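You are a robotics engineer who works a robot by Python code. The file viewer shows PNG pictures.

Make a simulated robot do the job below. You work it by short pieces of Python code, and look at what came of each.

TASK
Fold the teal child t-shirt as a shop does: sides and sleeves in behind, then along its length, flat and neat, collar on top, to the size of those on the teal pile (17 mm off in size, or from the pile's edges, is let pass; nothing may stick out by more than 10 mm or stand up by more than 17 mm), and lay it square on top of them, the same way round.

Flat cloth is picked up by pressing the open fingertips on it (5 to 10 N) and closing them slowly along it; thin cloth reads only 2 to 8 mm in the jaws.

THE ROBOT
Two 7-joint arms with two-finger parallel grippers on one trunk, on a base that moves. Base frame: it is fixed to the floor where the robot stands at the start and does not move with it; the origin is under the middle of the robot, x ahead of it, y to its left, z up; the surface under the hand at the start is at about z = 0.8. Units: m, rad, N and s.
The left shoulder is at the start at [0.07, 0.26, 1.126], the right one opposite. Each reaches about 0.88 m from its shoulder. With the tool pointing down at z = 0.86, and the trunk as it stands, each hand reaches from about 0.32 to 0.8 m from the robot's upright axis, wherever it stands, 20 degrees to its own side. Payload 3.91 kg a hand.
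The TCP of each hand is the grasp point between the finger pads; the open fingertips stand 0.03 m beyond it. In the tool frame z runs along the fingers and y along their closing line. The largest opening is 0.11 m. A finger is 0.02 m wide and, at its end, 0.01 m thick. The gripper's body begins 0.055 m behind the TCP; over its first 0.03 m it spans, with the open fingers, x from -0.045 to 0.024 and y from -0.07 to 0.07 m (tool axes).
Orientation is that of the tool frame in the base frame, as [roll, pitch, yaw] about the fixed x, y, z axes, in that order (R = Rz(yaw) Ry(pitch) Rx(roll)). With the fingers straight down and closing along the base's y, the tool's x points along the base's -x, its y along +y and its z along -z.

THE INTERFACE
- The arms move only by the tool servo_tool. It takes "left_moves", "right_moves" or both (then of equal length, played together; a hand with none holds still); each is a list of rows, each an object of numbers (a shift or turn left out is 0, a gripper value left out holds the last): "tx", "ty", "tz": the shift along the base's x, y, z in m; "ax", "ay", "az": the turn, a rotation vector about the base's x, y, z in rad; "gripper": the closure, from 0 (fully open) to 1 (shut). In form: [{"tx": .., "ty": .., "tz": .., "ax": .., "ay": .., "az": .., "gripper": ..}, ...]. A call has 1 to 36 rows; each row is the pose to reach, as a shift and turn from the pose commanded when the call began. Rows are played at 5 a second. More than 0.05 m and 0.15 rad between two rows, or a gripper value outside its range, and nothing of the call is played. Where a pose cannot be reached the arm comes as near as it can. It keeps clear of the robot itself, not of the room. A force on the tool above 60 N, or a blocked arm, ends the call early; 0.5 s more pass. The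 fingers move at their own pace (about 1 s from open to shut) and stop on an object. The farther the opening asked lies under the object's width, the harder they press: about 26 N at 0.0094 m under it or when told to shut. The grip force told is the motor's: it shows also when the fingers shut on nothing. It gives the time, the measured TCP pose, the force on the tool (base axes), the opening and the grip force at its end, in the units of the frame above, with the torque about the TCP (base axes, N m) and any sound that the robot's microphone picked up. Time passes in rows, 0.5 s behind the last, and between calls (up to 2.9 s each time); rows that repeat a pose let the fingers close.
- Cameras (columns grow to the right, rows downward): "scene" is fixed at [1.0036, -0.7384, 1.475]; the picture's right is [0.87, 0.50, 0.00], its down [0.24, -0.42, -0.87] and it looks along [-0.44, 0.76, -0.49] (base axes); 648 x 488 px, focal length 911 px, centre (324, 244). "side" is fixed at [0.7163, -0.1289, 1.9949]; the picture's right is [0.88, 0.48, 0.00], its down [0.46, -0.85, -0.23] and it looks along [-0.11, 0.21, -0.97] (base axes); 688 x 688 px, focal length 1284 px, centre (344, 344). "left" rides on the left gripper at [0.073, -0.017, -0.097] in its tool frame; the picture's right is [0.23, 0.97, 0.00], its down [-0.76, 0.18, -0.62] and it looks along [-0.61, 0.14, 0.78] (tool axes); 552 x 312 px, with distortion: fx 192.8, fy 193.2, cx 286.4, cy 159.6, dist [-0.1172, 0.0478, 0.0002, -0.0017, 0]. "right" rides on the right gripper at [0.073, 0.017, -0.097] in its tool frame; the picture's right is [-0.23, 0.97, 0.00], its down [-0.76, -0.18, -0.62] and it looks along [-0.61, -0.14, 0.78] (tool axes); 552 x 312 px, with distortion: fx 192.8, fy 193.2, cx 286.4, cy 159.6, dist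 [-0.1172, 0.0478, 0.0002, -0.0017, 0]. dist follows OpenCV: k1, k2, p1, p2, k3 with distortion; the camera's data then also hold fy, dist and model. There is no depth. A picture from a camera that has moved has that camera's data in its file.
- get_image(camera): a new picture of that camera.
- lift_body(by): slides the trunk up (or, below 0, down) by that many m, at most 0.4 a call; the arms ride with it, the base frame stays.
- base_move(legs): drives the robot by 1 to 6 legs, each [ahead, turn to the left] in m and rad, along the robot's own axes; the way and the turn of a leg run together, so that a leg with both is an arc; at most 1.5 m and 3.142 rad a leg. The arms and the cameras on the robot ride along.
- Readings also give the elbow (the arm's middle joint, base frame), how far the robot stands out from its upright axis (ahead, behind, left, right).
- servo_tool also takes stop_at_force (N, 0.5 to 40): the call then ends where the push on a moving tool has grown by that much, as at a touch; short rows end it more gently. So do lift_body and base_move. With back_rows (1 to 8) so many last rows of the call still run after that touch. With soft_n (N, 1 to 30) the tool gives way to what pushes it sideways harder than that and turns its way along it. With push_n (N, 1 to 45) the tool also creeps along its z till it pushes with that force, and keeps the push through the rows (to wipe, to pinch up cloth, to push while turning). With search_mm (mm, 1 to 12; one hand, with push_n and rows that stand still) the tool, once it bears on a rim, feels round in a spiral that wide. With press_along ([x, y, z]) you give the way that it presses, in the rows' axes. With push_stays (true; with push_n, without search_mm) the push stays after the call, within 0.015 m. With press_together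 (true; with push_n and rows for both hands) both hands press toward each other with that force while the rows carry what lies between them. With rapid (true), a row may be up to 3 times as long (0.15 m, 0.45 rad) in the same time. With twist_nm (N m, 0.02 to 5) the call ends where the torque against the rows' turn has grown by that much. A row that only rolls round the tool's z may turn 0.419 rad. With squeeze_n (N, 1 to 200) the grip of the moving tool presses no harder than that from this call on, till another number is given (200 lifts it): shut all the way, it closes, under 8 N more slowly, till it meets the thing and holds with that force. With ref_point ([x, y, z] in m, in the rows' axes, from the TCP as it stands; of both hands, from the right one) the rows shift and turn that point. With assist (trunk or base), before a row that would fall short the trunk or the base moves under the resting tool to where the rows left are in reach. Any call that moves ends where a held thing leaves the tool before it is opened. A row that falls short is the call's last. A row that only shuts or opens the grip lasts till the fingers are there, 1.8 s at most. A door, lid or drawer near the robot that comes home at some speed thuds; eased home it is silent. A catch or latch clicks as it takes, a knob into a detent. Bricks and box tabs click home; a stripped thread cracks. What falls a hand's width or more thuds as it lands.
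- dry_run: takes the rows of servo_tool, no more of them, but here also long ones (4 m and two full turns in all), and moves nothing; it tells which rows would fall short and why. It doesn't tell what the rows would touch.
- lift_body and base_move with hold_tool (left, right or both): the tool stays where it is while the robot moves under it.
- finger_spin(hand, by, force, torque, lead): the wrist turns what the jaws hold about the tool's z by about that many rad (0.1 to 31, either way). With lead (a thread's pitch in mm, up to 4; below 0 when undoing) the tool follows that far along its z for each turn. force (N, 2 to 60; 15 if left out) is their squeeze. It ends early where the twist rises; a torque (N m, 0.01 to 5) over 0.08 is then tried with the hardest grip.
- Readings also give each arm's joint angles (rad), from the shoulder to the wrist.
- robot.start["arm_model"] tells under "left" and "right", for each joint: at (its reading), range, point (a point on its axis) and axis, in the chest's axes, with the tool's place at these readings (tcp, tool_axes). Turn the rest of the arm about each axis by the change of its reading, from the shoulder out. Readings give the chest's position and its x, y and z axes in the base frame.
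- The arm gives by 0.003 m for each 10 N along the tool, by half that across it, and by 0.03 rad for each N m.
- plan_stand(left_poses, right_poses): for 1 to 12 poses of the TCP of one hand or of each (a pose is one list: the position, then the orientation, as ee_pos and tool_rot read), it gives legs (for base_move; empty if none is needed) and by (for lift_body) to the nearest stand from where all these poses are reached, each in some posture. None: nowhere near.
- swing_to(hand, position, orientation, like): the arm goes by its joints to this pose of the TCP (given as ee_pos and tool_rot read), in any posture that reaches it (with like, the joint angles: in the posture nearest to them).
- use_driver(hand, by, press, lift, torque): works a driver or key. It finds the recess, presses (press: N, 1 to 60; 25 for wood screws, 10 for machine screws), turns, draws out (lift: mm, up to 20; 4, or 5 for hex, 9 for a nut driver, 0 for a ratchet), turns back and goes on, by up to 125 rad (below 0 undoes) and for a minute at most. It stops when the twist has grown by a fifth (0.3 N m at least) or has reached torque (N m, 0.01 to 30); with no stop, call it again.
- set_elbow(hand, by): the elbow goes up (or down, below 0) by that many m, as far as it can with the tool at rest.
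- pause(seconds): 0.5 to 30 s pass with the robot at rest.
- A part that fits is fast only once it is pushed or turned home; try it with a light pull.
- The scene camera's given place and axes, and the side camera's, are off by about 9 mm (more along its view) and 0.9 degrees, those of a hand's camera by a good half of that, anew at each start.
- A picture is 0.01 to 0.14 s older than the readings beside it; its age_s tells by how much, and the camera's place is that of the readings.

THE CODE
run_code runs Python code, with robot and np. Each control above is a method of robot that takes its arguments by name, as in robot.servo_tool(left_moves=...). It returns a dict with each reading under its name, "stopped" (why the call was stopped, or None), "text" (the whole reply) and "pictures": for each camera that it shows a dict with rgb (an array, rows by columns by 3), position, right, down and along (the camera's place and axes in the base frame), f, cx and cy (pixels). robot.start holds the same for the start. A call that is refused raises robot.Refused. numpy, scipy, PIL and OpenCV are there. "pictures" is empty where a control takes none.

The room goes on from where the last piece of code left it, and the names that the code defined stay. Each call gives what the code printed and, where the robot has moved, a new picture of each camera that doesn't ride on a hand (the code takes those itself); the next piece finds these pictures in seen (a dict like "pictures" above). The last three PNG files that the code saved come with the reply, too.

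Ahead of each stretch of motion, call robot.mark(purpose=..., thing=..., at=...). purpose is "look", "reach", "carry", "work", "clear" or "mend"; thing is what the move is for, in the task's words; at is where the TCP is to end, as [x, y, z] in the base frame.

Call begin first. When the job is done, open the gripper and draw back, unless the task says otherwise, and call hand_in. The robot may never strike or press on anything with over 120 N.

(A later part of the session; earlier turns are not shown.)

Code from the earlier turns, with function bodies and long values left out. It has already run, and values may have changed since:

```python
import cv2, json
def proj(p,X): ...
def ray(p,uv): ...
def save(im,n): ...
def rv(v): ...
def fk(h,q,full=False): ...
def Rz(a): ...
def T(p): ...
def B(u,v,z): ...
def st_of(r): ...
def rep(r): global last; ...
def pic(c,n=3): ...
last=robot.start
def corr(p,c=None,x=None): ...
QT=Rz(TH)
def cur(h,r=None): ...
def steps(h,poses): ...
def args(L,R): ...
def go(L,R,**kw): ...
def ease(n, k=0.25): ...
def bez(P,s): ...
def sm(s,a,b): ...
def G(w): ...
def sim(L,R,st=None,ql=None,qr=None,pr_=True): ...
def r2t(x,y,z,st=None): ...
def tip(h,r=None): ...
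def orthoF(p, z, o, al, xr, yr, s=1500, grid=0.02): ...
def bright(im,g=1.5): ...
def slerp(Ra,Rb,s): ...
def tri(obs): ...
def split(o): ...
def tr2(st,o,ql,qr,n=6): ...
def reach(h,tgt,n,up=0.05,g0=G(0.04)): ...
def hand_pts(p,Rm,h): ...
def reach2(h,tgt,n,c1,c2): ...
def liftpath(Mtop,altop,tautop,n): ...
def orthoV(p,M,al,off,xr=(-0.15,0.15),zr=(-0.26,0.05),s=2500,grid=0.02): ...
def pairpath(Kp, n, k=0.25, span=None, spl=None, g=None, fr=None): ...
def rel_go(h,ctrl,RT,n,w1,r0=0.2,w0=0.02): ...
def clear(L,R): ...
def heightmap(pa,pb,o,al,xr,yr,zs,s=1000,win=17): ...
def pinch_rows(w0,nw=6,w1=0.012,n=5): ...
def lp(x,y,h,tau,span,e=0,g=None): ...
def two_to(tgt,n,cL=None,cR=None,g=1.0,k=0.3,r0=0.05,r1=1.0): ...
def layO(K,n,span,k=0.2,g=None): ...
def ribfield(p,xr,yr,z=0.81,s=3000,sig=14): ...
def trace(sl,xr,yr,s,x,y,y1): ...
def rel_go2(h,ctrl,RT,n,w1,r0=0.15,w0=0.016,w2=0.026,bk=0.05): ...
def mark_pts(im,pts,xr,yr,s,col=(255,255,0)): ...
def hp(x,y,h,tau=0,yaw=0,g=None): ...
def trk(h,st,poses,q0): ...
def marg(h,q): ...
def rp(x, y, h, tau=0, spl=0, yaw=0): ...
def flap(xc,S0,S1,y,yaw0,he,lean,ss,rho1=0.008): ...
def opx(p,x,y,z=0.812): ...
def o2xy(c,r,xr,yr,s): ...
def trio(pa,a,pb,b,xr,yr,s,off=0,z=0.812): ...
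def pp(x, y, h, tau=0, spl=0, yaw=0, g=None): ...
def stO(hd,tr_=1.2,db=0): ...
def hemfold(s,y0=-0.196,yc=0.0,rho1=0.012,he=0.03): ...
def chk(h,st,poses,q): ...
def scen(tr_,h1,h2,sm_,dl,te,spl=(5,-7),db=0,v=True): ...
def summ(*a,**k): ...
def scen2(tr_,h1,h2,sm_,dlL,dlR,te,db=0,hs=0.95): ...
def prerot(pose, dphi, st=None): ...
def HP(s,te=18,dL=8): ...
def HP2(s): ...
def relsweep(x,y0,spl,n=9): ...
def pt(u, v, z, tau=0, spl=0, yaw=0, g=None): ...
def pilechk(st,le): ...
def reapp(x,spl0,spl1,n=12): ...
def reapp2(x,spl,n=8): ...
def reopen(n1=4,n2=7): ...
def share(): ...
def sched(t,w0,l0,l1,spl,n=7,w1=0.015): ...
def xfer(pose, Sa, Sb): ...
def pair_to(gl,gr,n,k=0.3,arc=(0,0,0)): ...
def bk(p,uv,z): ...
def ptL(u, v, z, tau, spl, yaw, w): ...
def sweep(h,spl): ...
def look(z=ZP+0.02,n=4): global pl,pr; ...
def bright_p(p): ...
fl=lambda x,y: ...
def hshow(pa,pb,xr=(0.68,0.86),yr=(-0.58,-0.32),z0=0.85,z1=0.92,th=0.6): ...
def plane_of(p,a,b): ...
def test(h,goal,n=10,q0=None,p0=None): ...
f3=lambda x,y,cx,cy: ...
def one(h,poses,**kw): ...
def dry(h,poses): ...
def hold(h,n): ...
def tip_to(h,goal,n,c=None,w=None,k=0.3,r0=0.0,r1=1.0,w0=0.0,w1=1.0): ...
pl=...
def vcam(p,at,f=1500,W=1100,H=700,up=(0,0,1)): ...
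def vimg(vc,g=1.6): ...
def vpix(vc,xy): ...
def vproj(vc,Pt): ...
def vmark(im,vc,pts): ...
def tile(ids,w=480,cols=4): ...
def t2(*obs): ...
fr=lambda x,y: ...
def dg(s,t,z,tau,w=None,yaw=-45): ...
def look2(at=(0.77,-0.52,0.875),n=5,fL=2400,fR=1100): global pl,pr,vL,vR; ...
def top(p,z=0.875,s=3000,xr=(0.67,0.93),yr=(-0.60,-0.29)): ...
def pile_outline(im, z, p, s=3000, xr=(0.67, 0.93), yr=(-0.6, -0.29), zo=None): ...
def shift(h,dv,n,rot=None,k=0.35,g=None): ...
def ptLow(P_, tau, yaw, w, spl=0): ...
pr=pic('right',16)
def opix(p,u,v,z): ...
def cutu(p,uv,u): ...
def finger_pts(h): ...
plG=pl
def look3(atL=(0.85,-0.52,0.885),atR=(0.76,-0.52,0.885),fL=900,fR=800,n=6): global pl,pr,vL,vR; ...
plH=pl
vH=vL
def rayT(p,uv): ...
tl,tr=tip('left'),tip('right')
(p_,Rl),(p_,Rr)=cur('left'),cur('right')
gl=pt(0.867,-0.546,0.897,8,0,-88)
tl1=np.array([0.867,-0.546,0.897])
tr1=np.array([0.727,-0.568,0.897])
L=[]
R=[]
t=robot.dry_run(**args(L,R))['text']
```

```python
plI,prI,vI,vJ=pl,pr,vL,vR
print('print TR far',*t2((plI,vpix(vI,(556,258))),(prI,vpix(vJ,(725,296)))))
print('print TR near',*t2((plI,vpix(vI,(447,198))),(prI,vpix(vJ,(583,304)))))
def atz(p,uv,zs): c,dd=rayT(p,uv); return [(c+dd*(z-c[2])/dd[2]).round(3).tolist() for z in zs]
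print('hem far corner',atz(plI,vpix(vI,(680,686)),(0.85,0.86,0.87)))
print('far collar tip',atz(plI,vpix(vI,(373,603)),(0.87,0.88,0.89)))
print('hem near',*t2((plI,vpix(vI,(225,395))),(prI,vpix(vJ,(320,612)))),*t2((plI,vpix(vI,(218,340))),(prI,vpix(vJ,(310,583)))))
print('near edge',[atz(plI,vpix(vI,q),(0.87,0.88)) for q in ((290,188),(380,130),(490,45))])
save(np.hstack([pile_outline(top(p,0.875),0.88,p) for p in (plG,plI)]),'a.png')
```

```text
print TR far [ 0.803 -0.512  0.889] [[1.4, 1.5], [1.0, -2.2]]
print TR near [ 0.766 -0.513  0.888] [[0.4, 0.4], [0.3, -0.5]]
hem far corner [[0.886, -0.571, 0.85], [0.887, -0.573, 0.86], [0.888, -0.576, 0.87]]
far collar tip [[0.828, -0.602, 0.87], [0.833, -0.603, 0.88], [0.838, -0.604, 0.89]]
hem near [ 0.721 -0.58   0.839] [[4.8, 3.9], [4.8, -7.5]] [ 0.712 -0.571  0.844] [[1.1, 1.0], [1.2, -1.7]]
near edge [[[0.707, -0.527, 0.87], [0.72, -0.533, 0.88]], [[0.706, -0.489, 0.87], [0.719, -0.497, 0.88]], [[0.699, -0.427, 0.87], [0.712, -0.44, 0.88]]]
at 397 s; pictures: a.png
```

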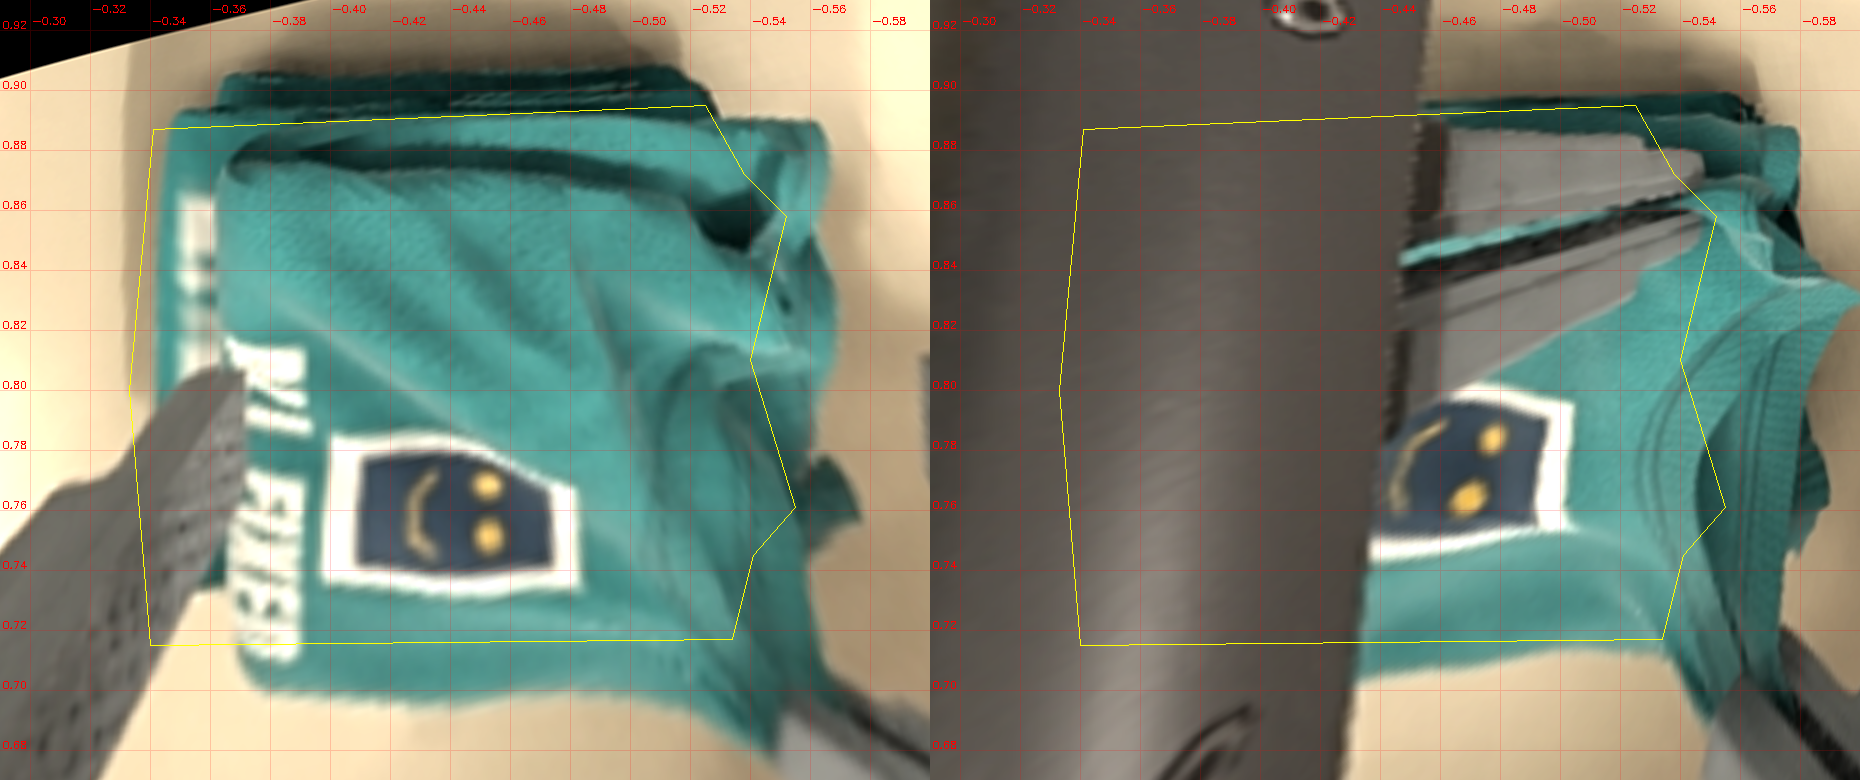

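```python
t0=tip('right'); p,Rm=cur('right'); R=[]
for s in (0.35,0.8,1.0):
    tt=t0+np.array([0.002,-0.002,-0.014])*s; R.append((tt-Rm[:,2]*0.03,Rm,1.0))
for w in (0.012,0.022): R.append((tt-Rm[:,2]*0.03,Rm,G(w)))
goal=pt(0.805,-0.645,0.872,-68,0,8); tb=goal[0]+goal[1][:,2]*0.03; ta=tt.copy()
for s in ease(11,0.3):
    tt=bez([ta,ta+[-0.004,-0.06,0.0],np.array([0.74,-0.655,0.875]),tb],s); R1=slerp(Rm,goal[1],sm(s,0.2,1)); R.append((tt-R1[:,2]*0.03,R1,G(0.028)))
print(steps('right',R),min(clear(hold('left',len(R)),R)),min(hand_pts(x[0],x[1],'right')[:,2].min() for x in R),max(hand_pts(x[0],x[1],'right')[:,0].max() for x in R)); t=dry('right',R); print(t)
a,b=sim(hold('left',len(R)),R)
if t=='every row is in reach' and min(clear(hold('left',len(R)),R))>0.02:
    robot.mark(purpose='mend',thing='curled hem flap of the teal t-shirt',at=B(*goal[0]).tolist())
    r=one('right',R); print(tip('right')); look3((0.82,-0.55,0.88),(0.82,-0.56,0.87),750,1100)
```

```text
(np.float64(0.01717304906179222), 0.08180937672011977) 0.08 0.8389386906206774 0.9258525906087851
right hand would fall short: row 14, 15, 16 (row 14: the arm is stretched; short by 0.019 m and 0.035 rad; the last pose is in reach with the trunk moved by -0.2 m; with assist the robot looks for a place from which the rows are in reach)
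Lerr 0.0 Rerr 0.0348 armdist 0.144 q end [ 1.75  0.03 -2.05  1.12 -1.18  0.49 -1.35] [ 1.31  0.01 -2.24  0.29 -0.    1.83 -0.63]
at 400 s; pictures: scene, side
```

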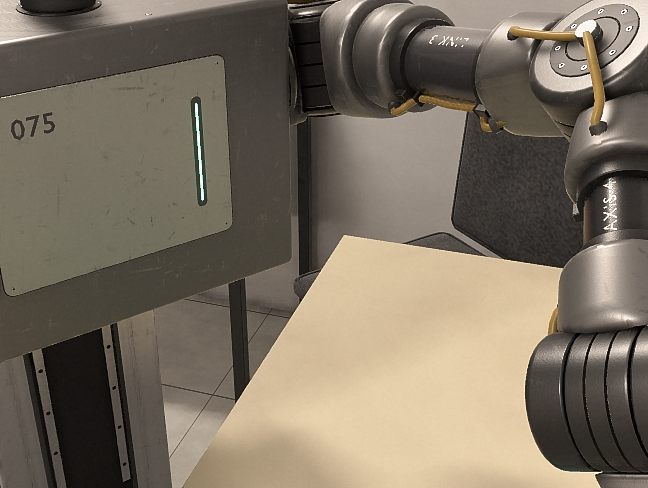

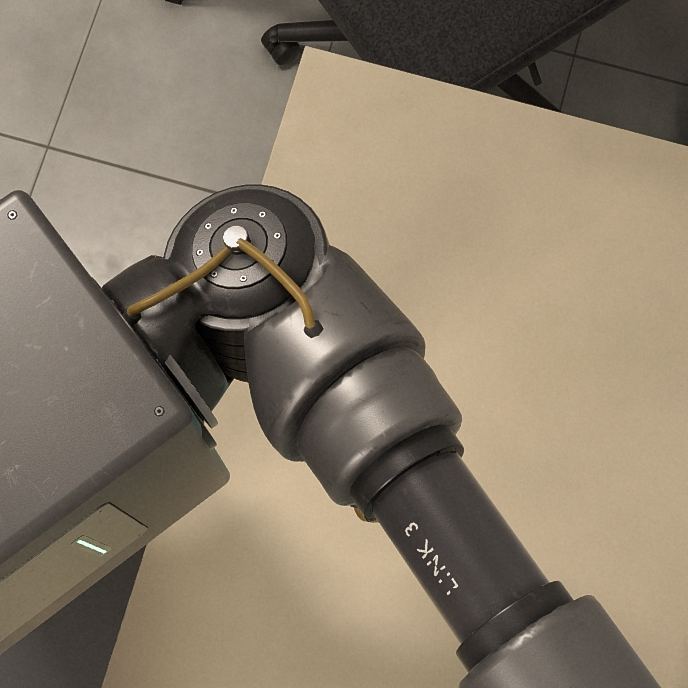

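```python
t0=tip('right'); p,Rm=cur('right'); R=[]
for s in (0.35,0.8,1.0):
    tt=t0+np.array([0.002,-0.002,-0.014])*s; R.append((tt-Rm[:,2]*0.03,Rm,1.0))
for w in (0.012,0.022): R.append((tt-Rm[:,2]*0.03,Rm,G(w)))
goal=pt(0.815,-0.640,0.870,-68,0,-18); tb=goal[0]+goal[1][:,2]*0.03; ta=tt.copy()
for s in ease(11,0.3):
    tt=bez([ta,ta+[-0.004,-0.06,0.0],np.array([0.74,-0.655,0.875]),tb],s); R1=slerp(Rm,goal[1],sm(s,0.2,1)); R.append((tt-R1[:,2]*0.03,R1,G(0.028)))
print(steps('right',R),min(clear(hold('left',len(R)),R)),min(hand_pts(x[0],x[1],'right')[:,2].min() for x in R)); t=dry('right',R); print(t)
a,b=sim(hold('left',len(R)),R)
if t=='every row is in reach' and min(clear(hold('left',len(R)),R))>0.02:
    robot.mark(purpose='mend',thing='curled hem flap of the teal t-shirt',at=B(*goal[0]).tolist())
    r=one('right',R); print(tip('right')); look3((0.82,-0.55,0.88),(0.82,-0.56,0.87),750,1100)
```

```text
(np.float64(0.0177805194936227), 0.03414705835572371) 0.08 0.8369386906206774
every row is in reach
Lerr 0.0 Rerr 0.0 armdist 0.145 q end [ 1.75  0.03 -2.05  1.12 -1.18  0.49 -1.35] [ 1.33  0.21 -1.83  0.65 -0.7   1.24 -1.04]
t=406.8 stopped=None stand [ 0.345 -0.245 -0.638  1.2  ]
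  left T [ 0.872 -0.545  0.926] rot [3.011, -0.004, -1.319] F [-0.4, -0.1, 0.6] w 0.0045 g 25.9 q [ 1.83  0.01 -2.25  1.19 -0.96  0.6  -1.21]
  right T [ 0.807 -0.666  0.881] rot [-1.949, 0.005, -0.094] F [-0.3, -1.8, -2.8] w 0.0277 g 0.0 q [ 1.34  0.26 -1.95  0.76 -0.32  1.24 -0.71]
[ 0.815 -0.64   0.87 ]
at 407 s; pictures: scene, side, a.png, b.png
```

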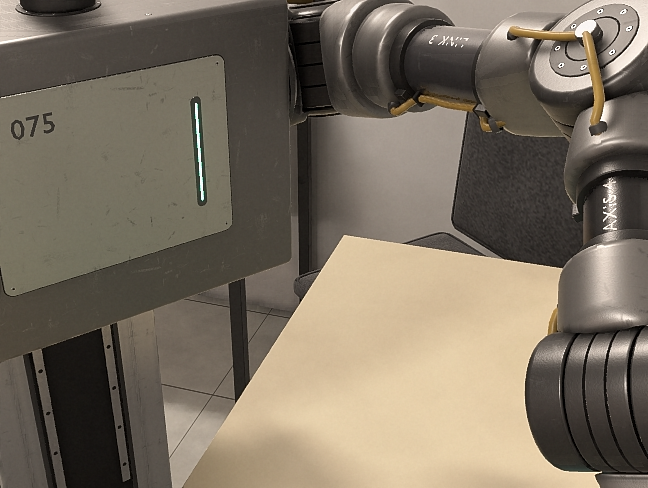

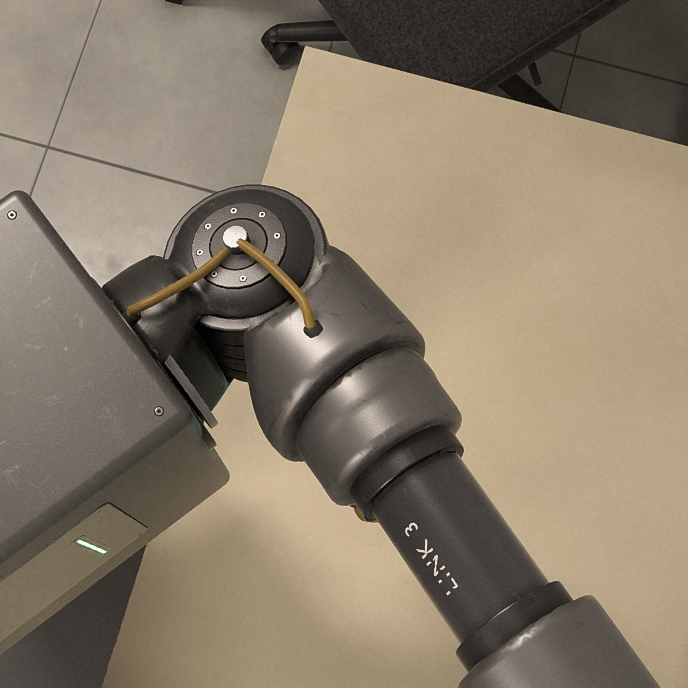

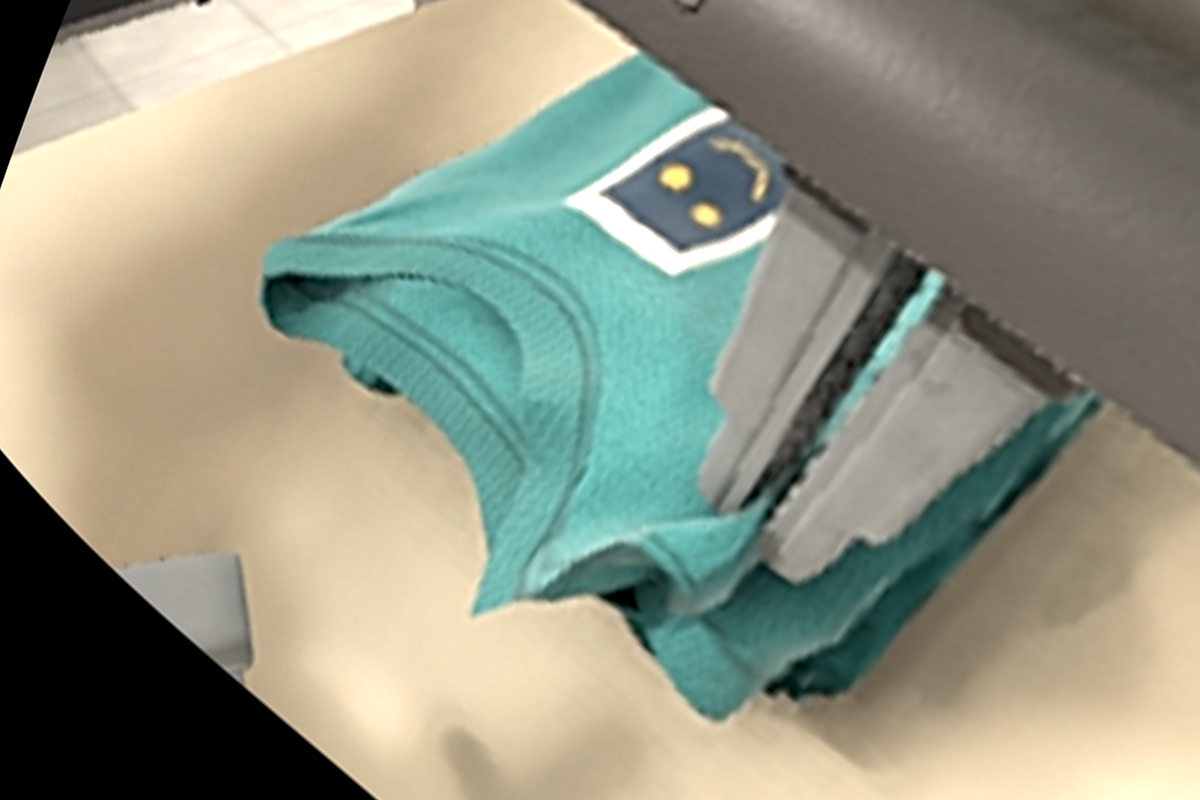

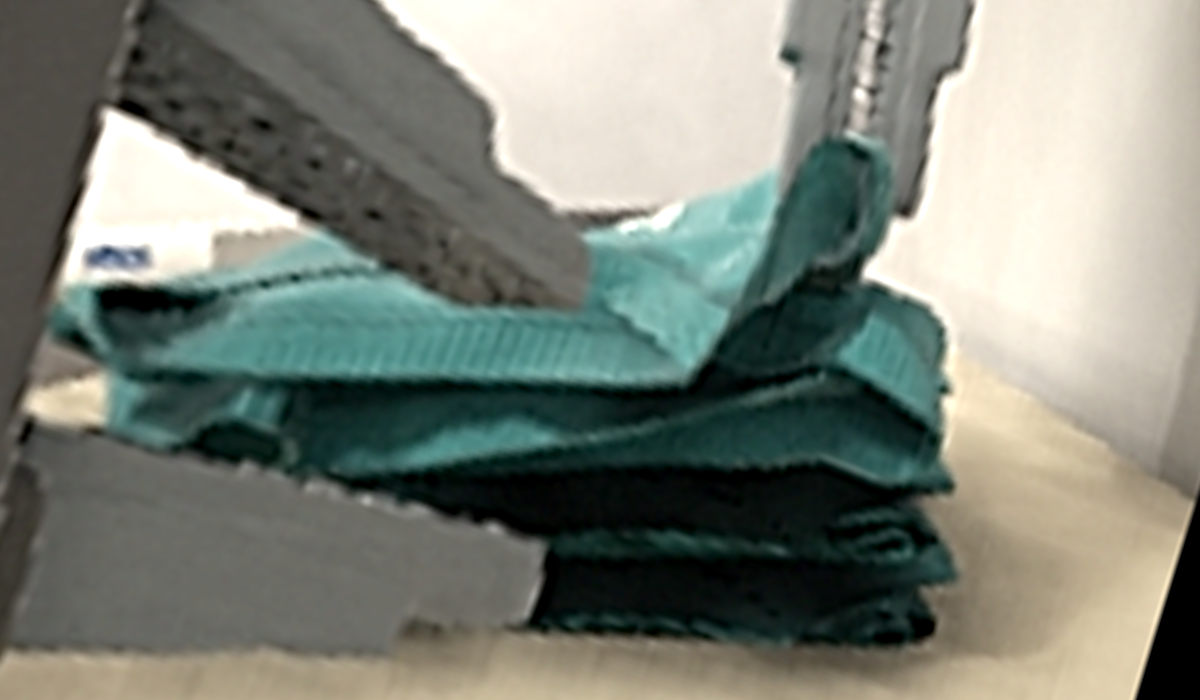

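```python
prK=pic('right',24); plK=pic('left',12)
def vimg2(vc,gam=0.6,g=1.0,sh=1.0):
    jj,ii=np.meshgrid(np.arange(vc['W']),np.arange(vc['H'])); X=vc['c']+0.2*(vc['z']+((jj-vc['W']/2)/vc['f'])[...,None]*vc['x']+((ii-vc['H']/2)/vc['f'])[...,None]*vc['y'])
    uv=np.nan_to_num(proj(corr(vc['p']),X),nan=-10).astype(np.float32); src=vc['p']['rgb'].astype(np.float32)[...,1]
    src=np.log(src+8); src=src+sh*(src-cv2.GaussianBlur(src,(0,0),2.0)); im=cv2.remap(src,uv[...,0],uv[...,1],cv2.INTER_CUBIC)
    im=np.clip((im-np.log(14))/(np.log(170)-np.log(14)),0,1); return np.repeat((im*255).astype(np.uint8)[...,None],3,2)
vK=vcam(prK,(0.845,-0.56,0.878),2600,1200,900); save(vimg2(vK),'a.png'); print(T(vK['c']))
vM=vcam(plK,(0.85,-0.565,0.88),1700,1000,800); save(vimg2(vM),'b.png')
```

```text
[ 0.844 -0.779  0.898]
at 407 s; pictures: a.png, b.png
```

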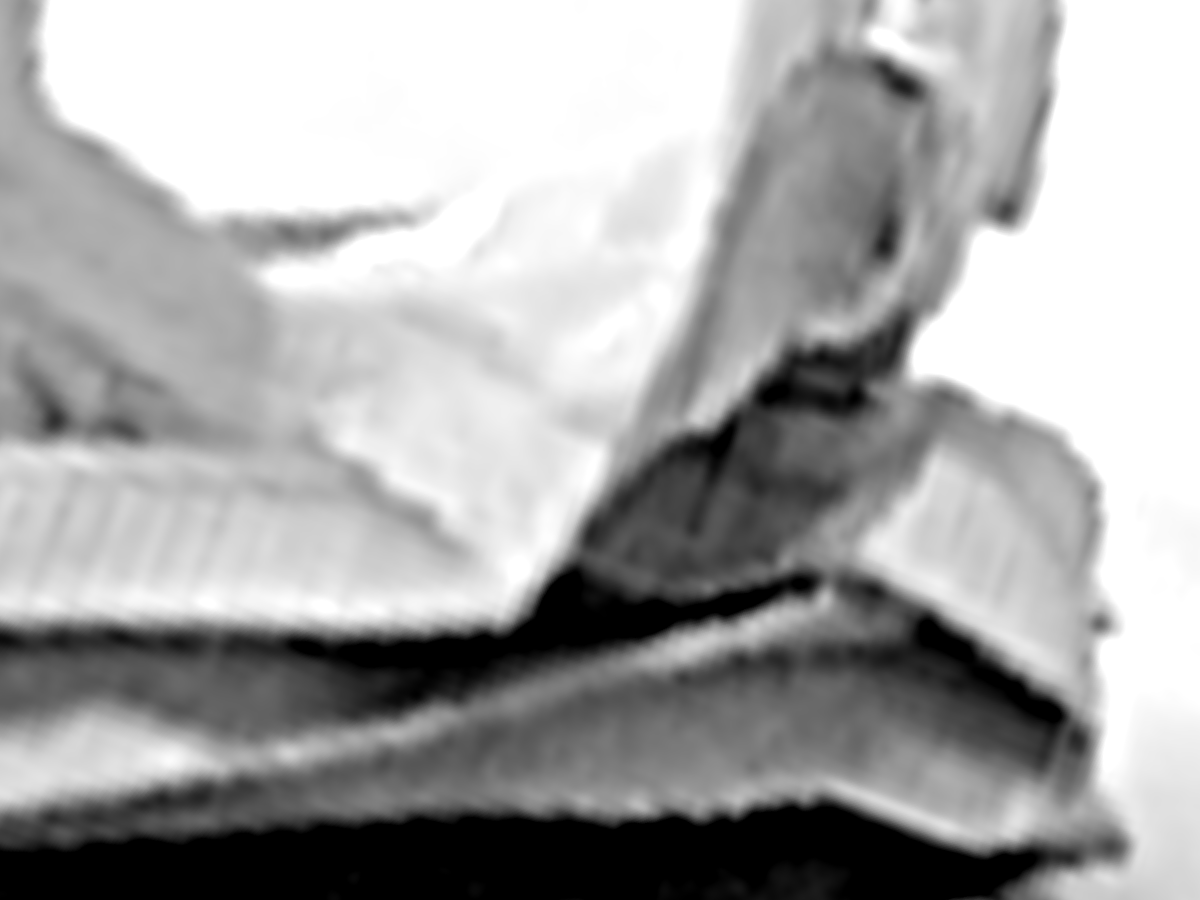

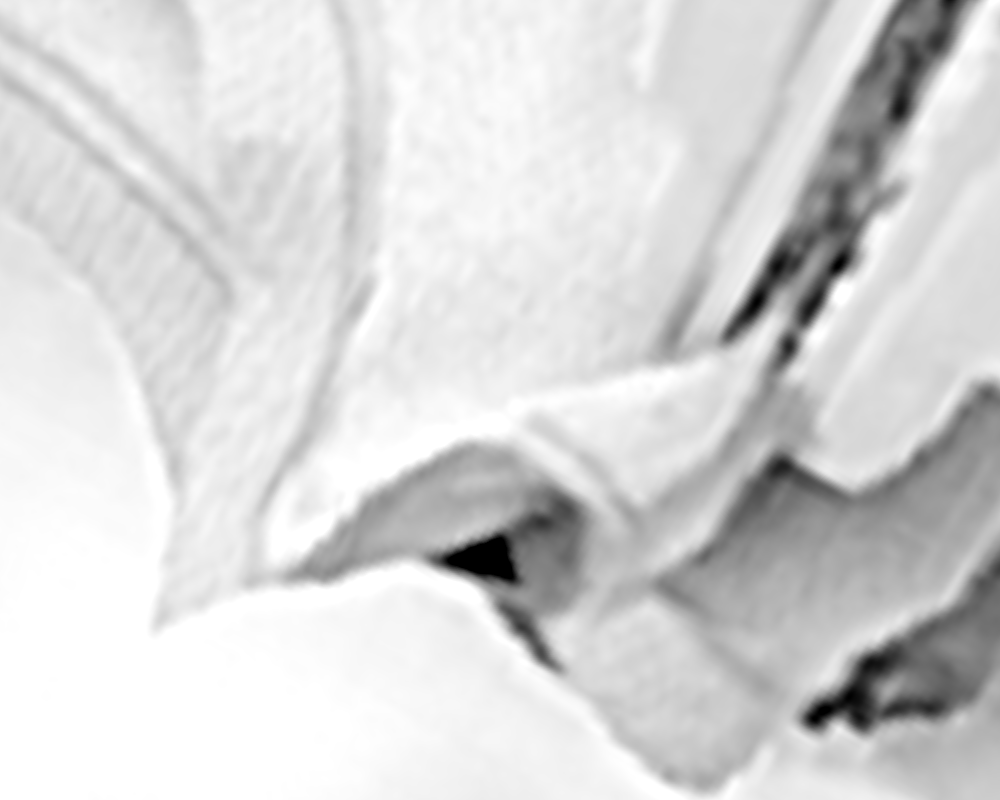

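```python
print('near tip outer',*t2((pl,vpix(vL,(264,270))),(pr,vpix(vR,(50,322)))))
print('near tip top',*t2((pl,vpix(vL,(275,243))),(pr,vpix(vR,(75,288)))))
print('band low',*t2((pl,vpix(vL,(280,332))),(pr,vpix(vR,(125,375)))))
print('far tip',*t2((pl,vpix(vL,(473,614))),(pr,vpix(vR,(688,380)))))
print('hem far corner',*t2((pl,vpix(vL,(716,720))),(pr,vpix(vR,(935,425)))))
print('sh top',*t2((pl,vpix(vL,(642,530))),(pr,vpix(vR,(835,137)))))
save(pile_outline(top(plK,0.878,3500,(0.67,0.93),(-0.64,-0.40)),0.88,plK,3500,(0.67,0.93),(-0.64,-0.40)),'a.png')
```

```text
near tip outer [ 0.723 -0.591  0.877] [[1.3, 0.1], [0.3, -0.9]]
near tip top [ 0.724 -0.585  0.883] [[0.3, 0.0], [0.1, -0.2]]
band low [ 0.74  -0.597  0.869] [[0.4, 0.0], [0.1, -0.3]]
far tip [ 0.839 -0.601  0.87 ] [[0.6, 0.2], [0.0, -0.5]]
hem far corner [ 0.885 -0.574  0.859] [[1.2, 0.6], [-0.2, -1.2]]
sh top [ 0.863 -0.577  0.911] [[-1.2, -0.5], [0.1, 0.9]]
at 407 s; pictures: a.png
```

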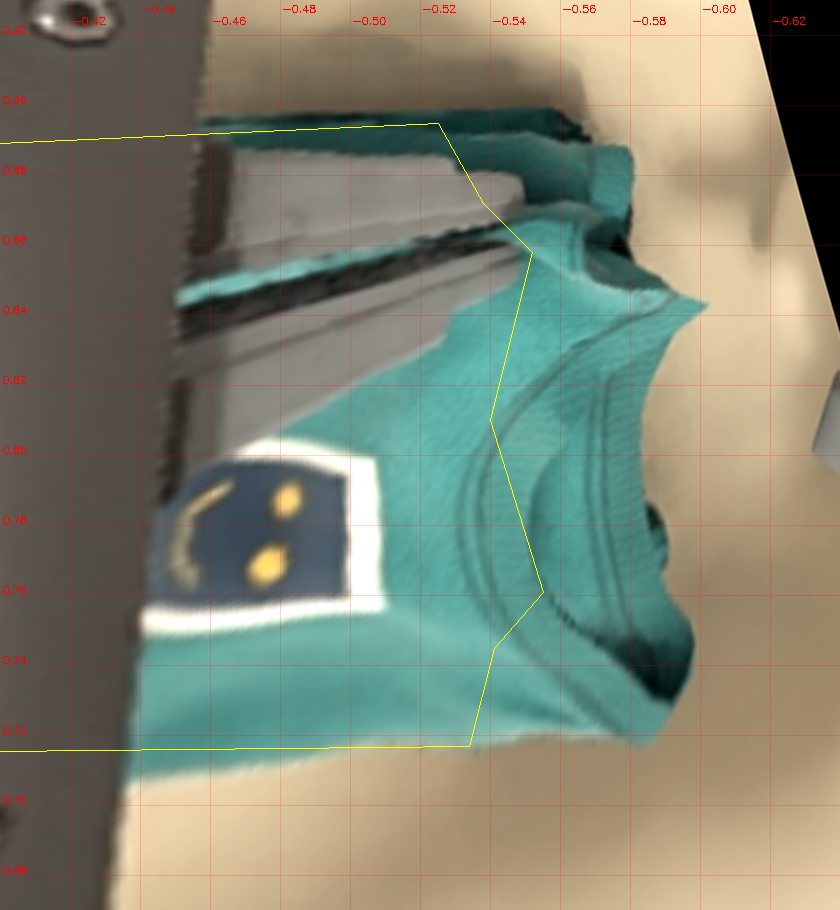

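```python
t0=tip('left'); p,Ra=cur('left'); L=[]
for s in (0.3,0.75,1.0):
    g_=pt(*(t0+np.array([0.006,0,-0.011])*s),8+2*s,0,-88); L.append((g_[0],g_[1],1.0))
tt=t0+np.array([0.006,0,-0.011])
for du,w in ((0.004,0.013),(0.012,0.022),(0.021,0.028)): L.append(pt(tt[0]+du,tt[1],tt[2]+0.001,10-du*200,0,-88,G(w)))
ta=L[-1][0]+L[-1][1][:,2]*0.03; Ra=L[-1][1]
gl=pt(0.797,-0.325,0.893,58,0,0); tb=gl[0]+gl[1][:,2]*0.03; n=22
for s in ease(n,0.25):
    x=bez([ta,ta+[0,0,0.10],np.array([0.80,-0.45,0.99]),np.array([0.795,-0.29,0.95]),tb],s); R1=slerp(Ra,gl[1],np.clip((s-0.06)/0.9,0,1)); L.append((x-R1[:,2]*0.03,R1,G(0.028+0.022*sm(s,0.4,0.9))))
gr=pt(0.825,-0.475,1.02,-10,-4,-5)
R=hold('right',14)+tip_to('right',gr,14,c=[(0.81,-0.65,0.97),(0.82,-0.56,1.02)],w=0.11)
R=[(a,b,c if c is not None else G(0.028)) for a,b,c in R]
print(len(L),len(R),steps('left',L),steps('right',R),min(clear(L,R)),max(hand_pts(l[0],l[1],'left')[:,0].max() for l in L),min(hand_pts(l[0],l[1],'left')[:,2].min() for l in L))
a,b=sim(L,R); st=st_of(last); print(np.array([r2t(*(fk('left',y[0],True)[2][3]+[0,0,st[3]]),st=st) for y in a]).max(0).round(3), np.array([r2t(*(fk('left',y[0],True)[2][5]+[0,0,st[3]]),st=st) for y in a]).max(0).round(3))
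t=robot.dry_run(**args(L,R))['text']; print(t)
```

```text
28 28 (np.float64(0.024459945992242483), 0.10999756725021188) (np.float64(0.026761929475765472), 0.09735722731695481) 0.098 0.9786228596909217 0.8786797707288725
Lerr 0.0 Rerr 0.0 armdist 0.145 q end [ 0.87  1.3  -1.52  2.4  -0.13 -0.34 -0.48] [ 1.99 -0.17 -1.89  1.29 -1.1   0.55 -0.55]
[0.934 0.152 1.275] [ 0.92  -0.135  1.166]
every row is in reach
at 407 s; pictures: scene, side
```

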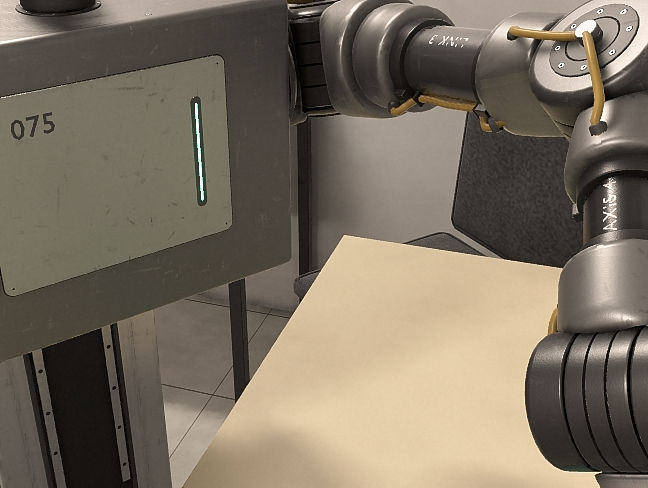

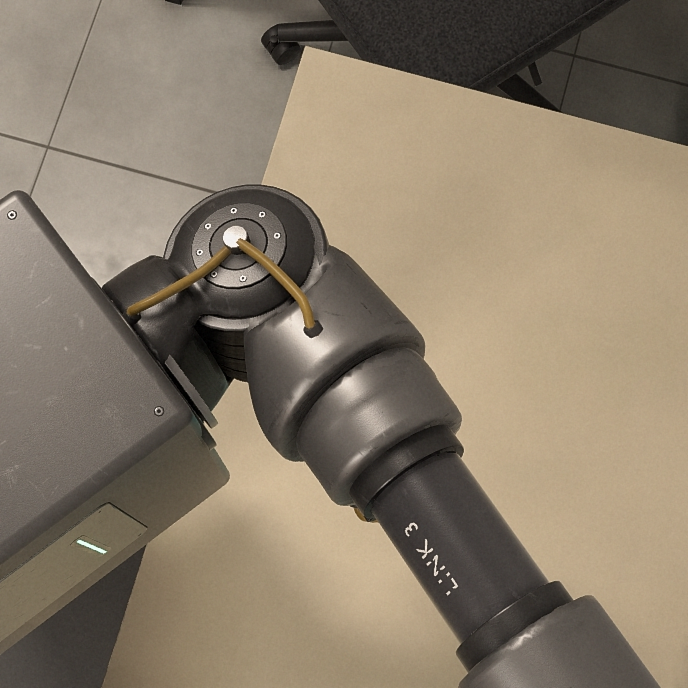

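```python
st=st_of(last); DA=0.39; st2=(st[0],st[1],st[2]+DA,st[3])
def unturn(g_): c=np.array([st[0],st[1],0]); return (c+Rz(-DA)@(g_[0]-c),Rz(-DA)@g_[1],g_[2])
gl2=pt(0.795,-0.305,0.975,35,0,0); gr2=pt(0.825,-0.475,1.02,-10,-4,-5); gl=unturn(gl2); gr=unturn(gr2)
L=L[:6]; ta=L[-1][0]+L[-1][1][:,2]*0.03; Ra=L[-1][1]; tb=gl[0]+gl[1][:,2]*0.03
for s in ease(15,0.25):
    x=bez([ta,ta+[0,0,0.09],tb+[0.04,-0.03,0.0],tb],s); R1=slerp(Ra,gl[1],np.clip((s-0.06)/0.94,0,1)); L.append((x-R1[:,2]*0.03,R1,G(0.028+0.022*sm(s,0.4,0.9))))
R=hold('right',7)+tip_to('right',gr,14,c=[(0.77,-0.67,0.93)],w=0.11); R=[(a,b,c if c is not None else G(0.028)) for a,b,c in R]
print(len(L),len(R),steps('left',L),steps('right',R),min(clear(L,R)),max(hand_pts(l[0],l[1],'left')[:,0].max() for l in L))
a,b=sim(L,R)
def elb(h,o,st,k=3): return np.array([r2t(*(fk(h,y[0],True)[2][k]+[0,0,st[3]]),st=st) for y in o])
print('L elbow',elb('left',a,st)[::3].round(2).tolist()); print('after turn',elb('left',a[-1:],st2).round(2),elb('right',b[-1:],st2).round(2),'before',elb('right',b[-1:],st).round(2))
g3=pt(0.797,-0.38,0.88,58,0,0); ps=[(gl2[0]+(g3[0]-gl2[0])*s,slerp(gl2[1],g3[1],s),None) for s in np.linspace(0,1,8)]; o=trk('left',st2,ps,a[-1][0]); print(elb('left',o,st2).round(2).tolist(),[round(x[1],3) for x in o],o[-1][0].round(2))
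print(hand_pts(gl2[0],gl2[1],'left')[:,0].max(),hand_pts(gr2[0],gr2[1],'right')[:,0].max())
t=robot.dry_run(**args(L,R))['text']; print(t); print([ (k,last[k]) for k in last if 'stands' in k or 'out' in k])
```

```text
21 21 (np.float64(0.019975267560525208), 0.11014388404046088) (np.float64(0.020715204477137074), 0.09804618556300027) 0.098 0.9786228596909217
Lerr 0.0 Rerr 0.0 armdist 0.145 q end [ 1.66  0.61 -1.62  2.22 -0.94 -0.12  0.28] [ 2.02  0.38 -1.89  1.82 -1.13  0.35 -0.24]
L elbow [[0.85, -0.32, 1.26], [0.85, -0.32, 1.24], [0.85, -0.32, 1.24], [0.87, -0.29, 1.27], [0.9, -0.22, 1.28], [0.92, -0.16, 1.26], [0.93, -0.13, 1.23]]
after turn [[0.84 0.09 1.23]] [[ 0.64 -0.7   1.35]] before [[ 0.45 -0.78  1.35]]
[[0.84, 0.09, 1.23], [0.84, 0.1, 1.2], [0.84, 0.1, 1.18], [0.84, 0.1, 1.15], [0.83, 0.11, 1.13], [0.82, 0.11, 1.1], [0.81, 0.11, 1.07], [0.81, 0.11, 1.05]] [np.float64(0.0), np.float64(0.0), np.float64(0.0), np.float64(0.0), np.float64(0.0), np.float64(0.0), np.float64(0.0), np.float64(0.0)] [ 1.09  0.62 -1.52  2.02 -0.46 -0.28 -0.36]
0.895 0.9142064291333821
every row is in reach
[("right joints allow a turn about the tool's z of", [4.363, -3.316]), ('stands out', [0.75, 0.28, 0.33, 0.41])]
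at 407 s; pictures: scene, side
```

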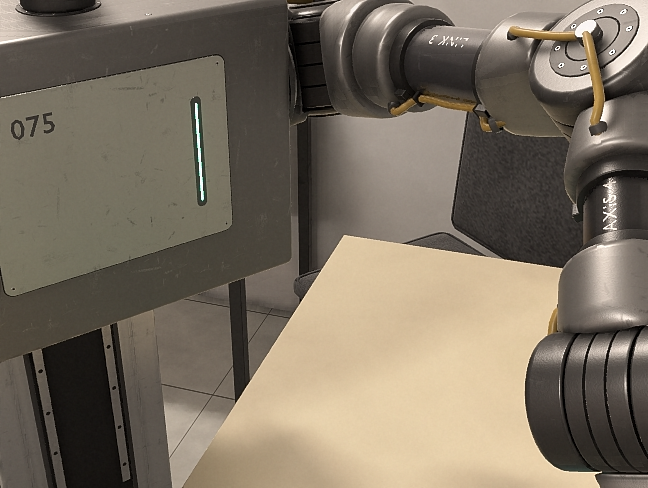

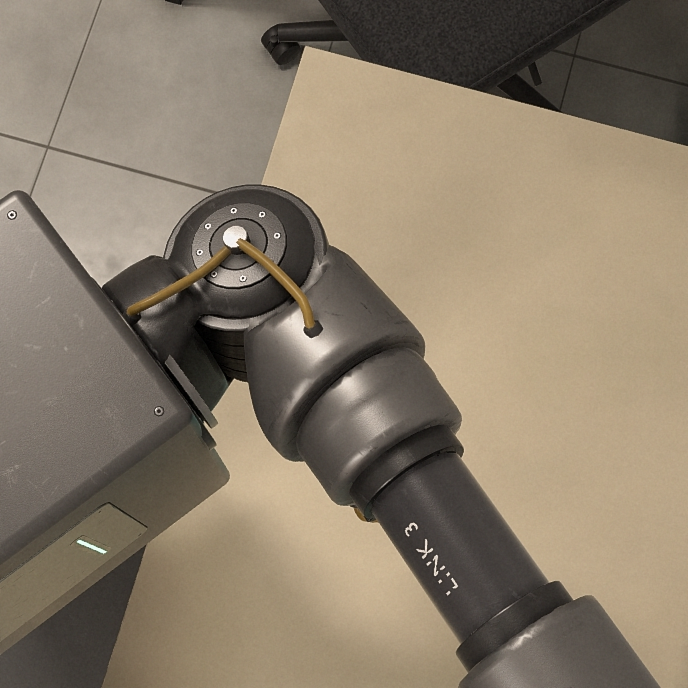

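```python
gl2=pt(0.845,-0.345,0.985,-6,0,-30); gr2=pt(0.80,-0.55,1.01,-20,-4,-8); gl=unturn(gl2); gr=unturn(gr2)
L=L[:6]; ta=L[-1][0]+L[-1][1][:,2]*0.03; Ra=L[-1][1]; tb=gl[0]+gl[1][:,2]*0.03; print(tb)
for s in ease(11,0.3):
    x=bez([ta,ta+[0,0,0.09],tb],s); R1=slerp(Ra,gl[1],np.clip((s-0.06)/0.94,0,1)); L.append((x-R1[:,2]*0.03,R1,G(0.028+0.022*sm(s,0.4,0.9))))
R=hold('right',5)+tip_to('right',gr,12,c=[(0.76,-0.69,0.92)],w=0.11); R=[(a,b,c if c is not None else G(0.028)) for a,b,c in R]
print(len(L),len(R),steps('left',L),steps('right',R),min(clear(L,R)),max(hand_pts(l[0],l[1],'left')[:,0].max() for l in L))
a,b=sim(L,R); e=elb('left',a,st); print('L elbow',e[::3].round(2).tolist(),e[-1].round(2),'R',elb('right',b,st)[-1].round(2)); print(hand_pts(gl2[0],gl2[1],'left')[:,0].max())
t=robot.dry_run(**args(L,R))['text']; print(t)
if t=='every row is in reach' and e[:,0].max()<0.895 and min(clear(L,R))>0.02 and max(steps('left',L)[1],steps('right',R)[1])<0.15:
    robot.mark(purpose='clear',thing='far shoulder of the teal t-shirt',at=B(*gl[0]).tolist())
    r=go(L,R); print(T(np.array(r['left_elbow'])))
    pl=pic('left',6); pr=pic('right',6)
    save(np.vstack([cv2.resize(bright(p['rgb'],1.2),None,fx=2.2,fy=2.2,interpolation=cv2.INTER_CUBIC) for p in (pl,pr)]),'a.png')
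```

```text
[ 0.769 -0.528  0.985]
17 17 (np.float64(0.024259470556469678), 0.0836054234123326) (np.float64(0.028528637367526023), 0.09728506384920808) 0.087 0.9786228596909217
Lerr 0.0 Rerr 0.0 armdist 0.145 q end [ 2.05 -0.07 -2.03  1.59 -1.18  0.44 -0.23] [ 1.92  0.7  -1.8   1.9  -1.12  0.33 -0.37]
L elbow [[0.85, -0.32, 1.26], [0.85, -0.32, 1.24], [0.85, -0.32, 1.24], [0.84, -0.31, 1.28], [0.83, -0.31, 1.33], [0.8, -0.32, 1.36]] [ 0.8  -0.32  1.36] R [ 0.35 -0.85  1.3 ]
0.9427349657513294
every row is in reach
t=410.9 stopped=None stand [ 0.345 -0.245 -0.638  1.201]
  left T [ 0.767 -0.53   1.014] rot [-3.04, 0.005, -0.696] F [-0.4, -0.3, 0.7] w 0.0504 g 0.1 q [ 2.03 -0.06 -2.01  1.59 -1.2   0.44 -0.24]
  right T [ 0.643 -0.709  1.038] rot [-2.793, -0.07, -0.337] F [-0.3, -1.4, -1.3] w 0.1084 g 0.1 q [ 2.09  0.65 -2.1   1.92 -0.88  0.38 -0.32]
[ 0.802 -0.322  1.356]
at 411 s; pictures: scene, side, a.png
```

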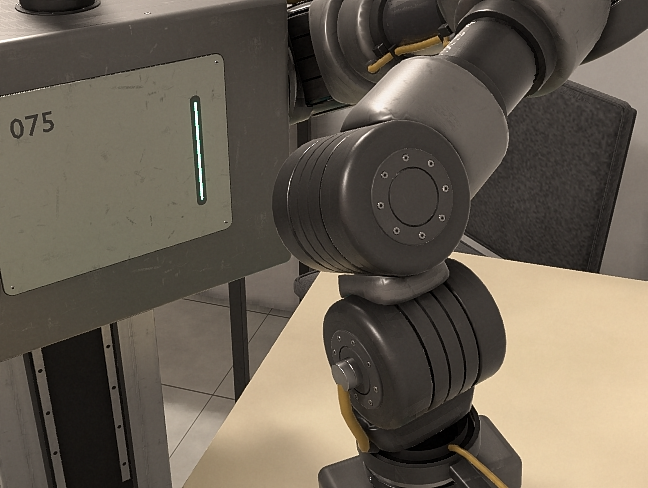

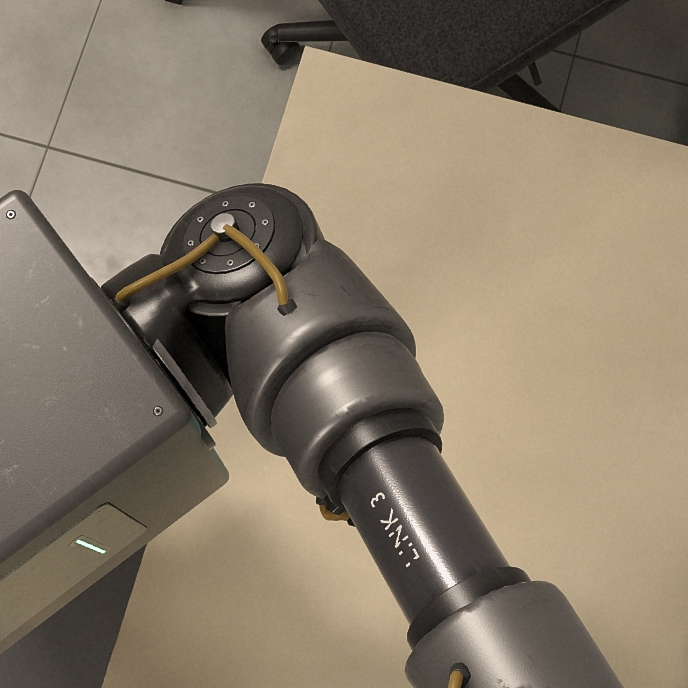

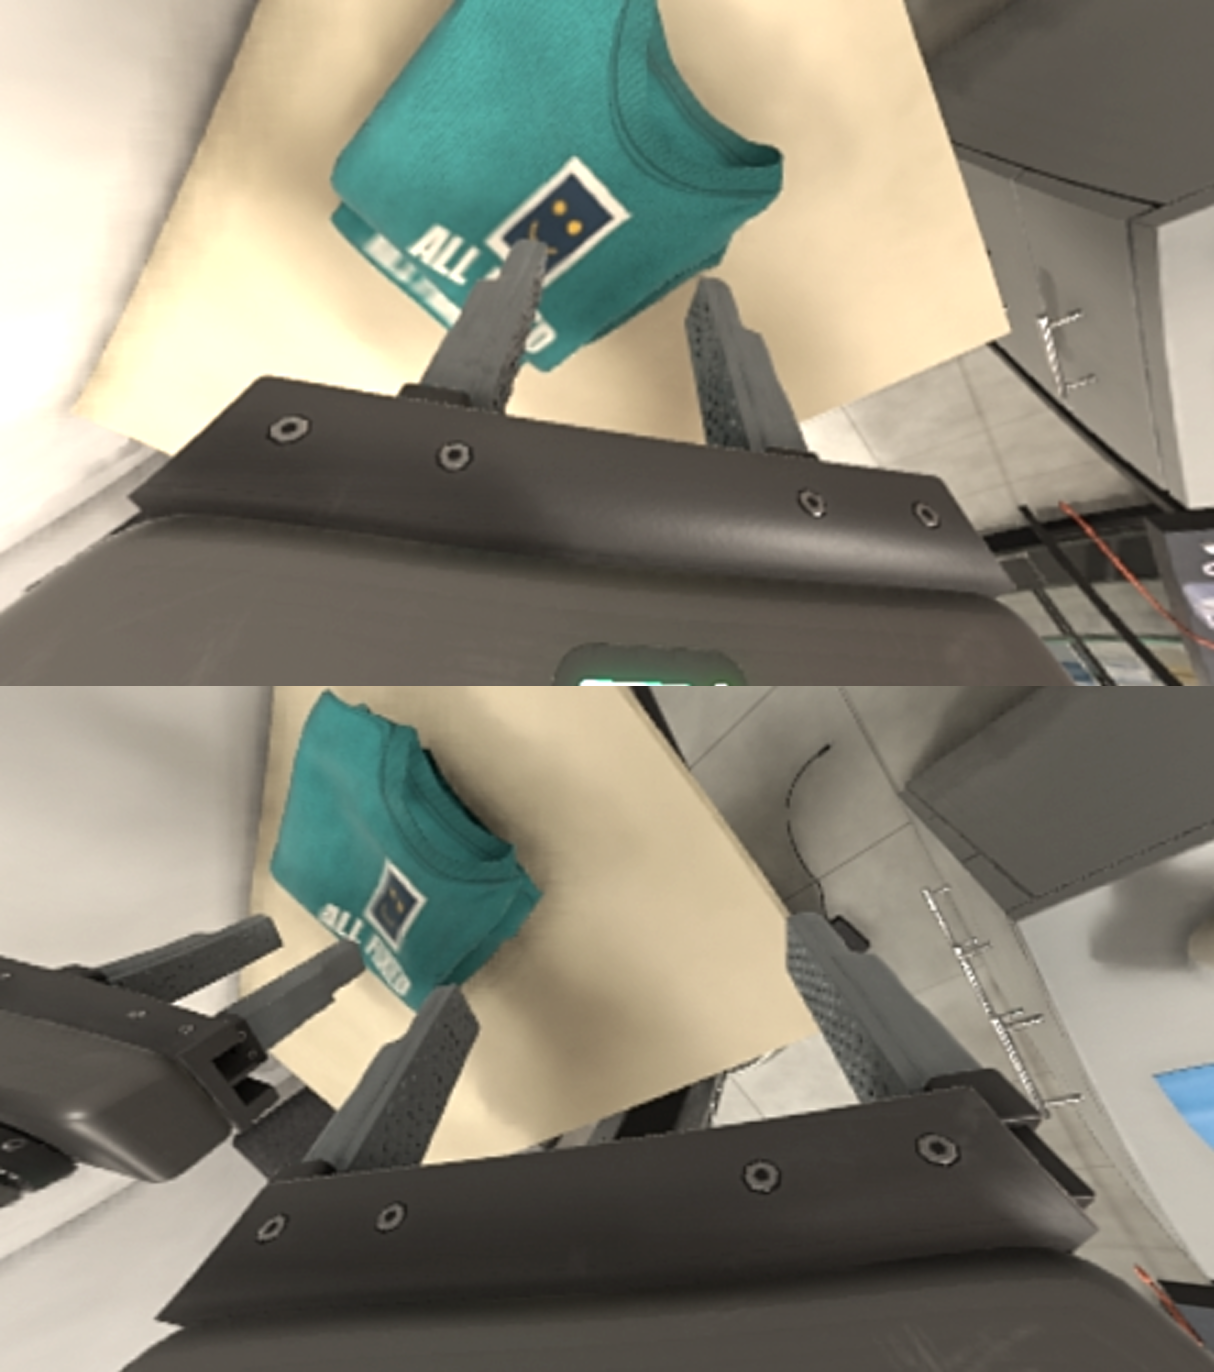

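```python
plM,prM=pl,pr
robot.mark(purpose='reach',thing='fold end of the teal t-shirt',at=B(*gl2[0]).tolist())
r=robot.base_move(legs=[[0,DA]]); rep(r); print(tip('left'),tip('right'))
pl=pic('left',8); pr=pic('right',8); plN,prN=pl,pr
save(np.vstack([cv2.resize(bright(p['rgb'][:230],1.2),None,fx=2.6,fy=2.6,interpolation=cv2.INTER_CUBIC) for p in (pl,pr)]),'a.png')
XR,YR=(0.67,0.93),(-0.62,-0.31)
save(np.hstack([pile_outline(top(p,0.875,3000,XR,YR),0.88,p,3000,XR,YR) for p in (pl,pr)]),'b.png')
```

```text
t=412.6 stopped=None stand [ 0.343 -0.245 -0.255  1.201]
  left T [ 0.843 -0.351  1.014] rot [-3.04, 0.005, -0.312] F [-0.2, -0.4, 0.4] w 0.0504 g 0.0 q [ 2.03 -0.06 -2.01  1.59 -1.2   0.43 -0.24]
  right T [ 0.795 -0.563  1.038] rot [-2.794, -0.07, 0.049] F [0.1, -1.4, -1.3] w 0.1084 g 0.1 q [ 2.09  0.65 -2.09  1.92 -0.88  0.38 -0.32]
[ 0.844 -0.349  0.985] [ 0.799 -0.553  1.01 ]
at 413 s; pictures: scene, side, a.png, b.png
```

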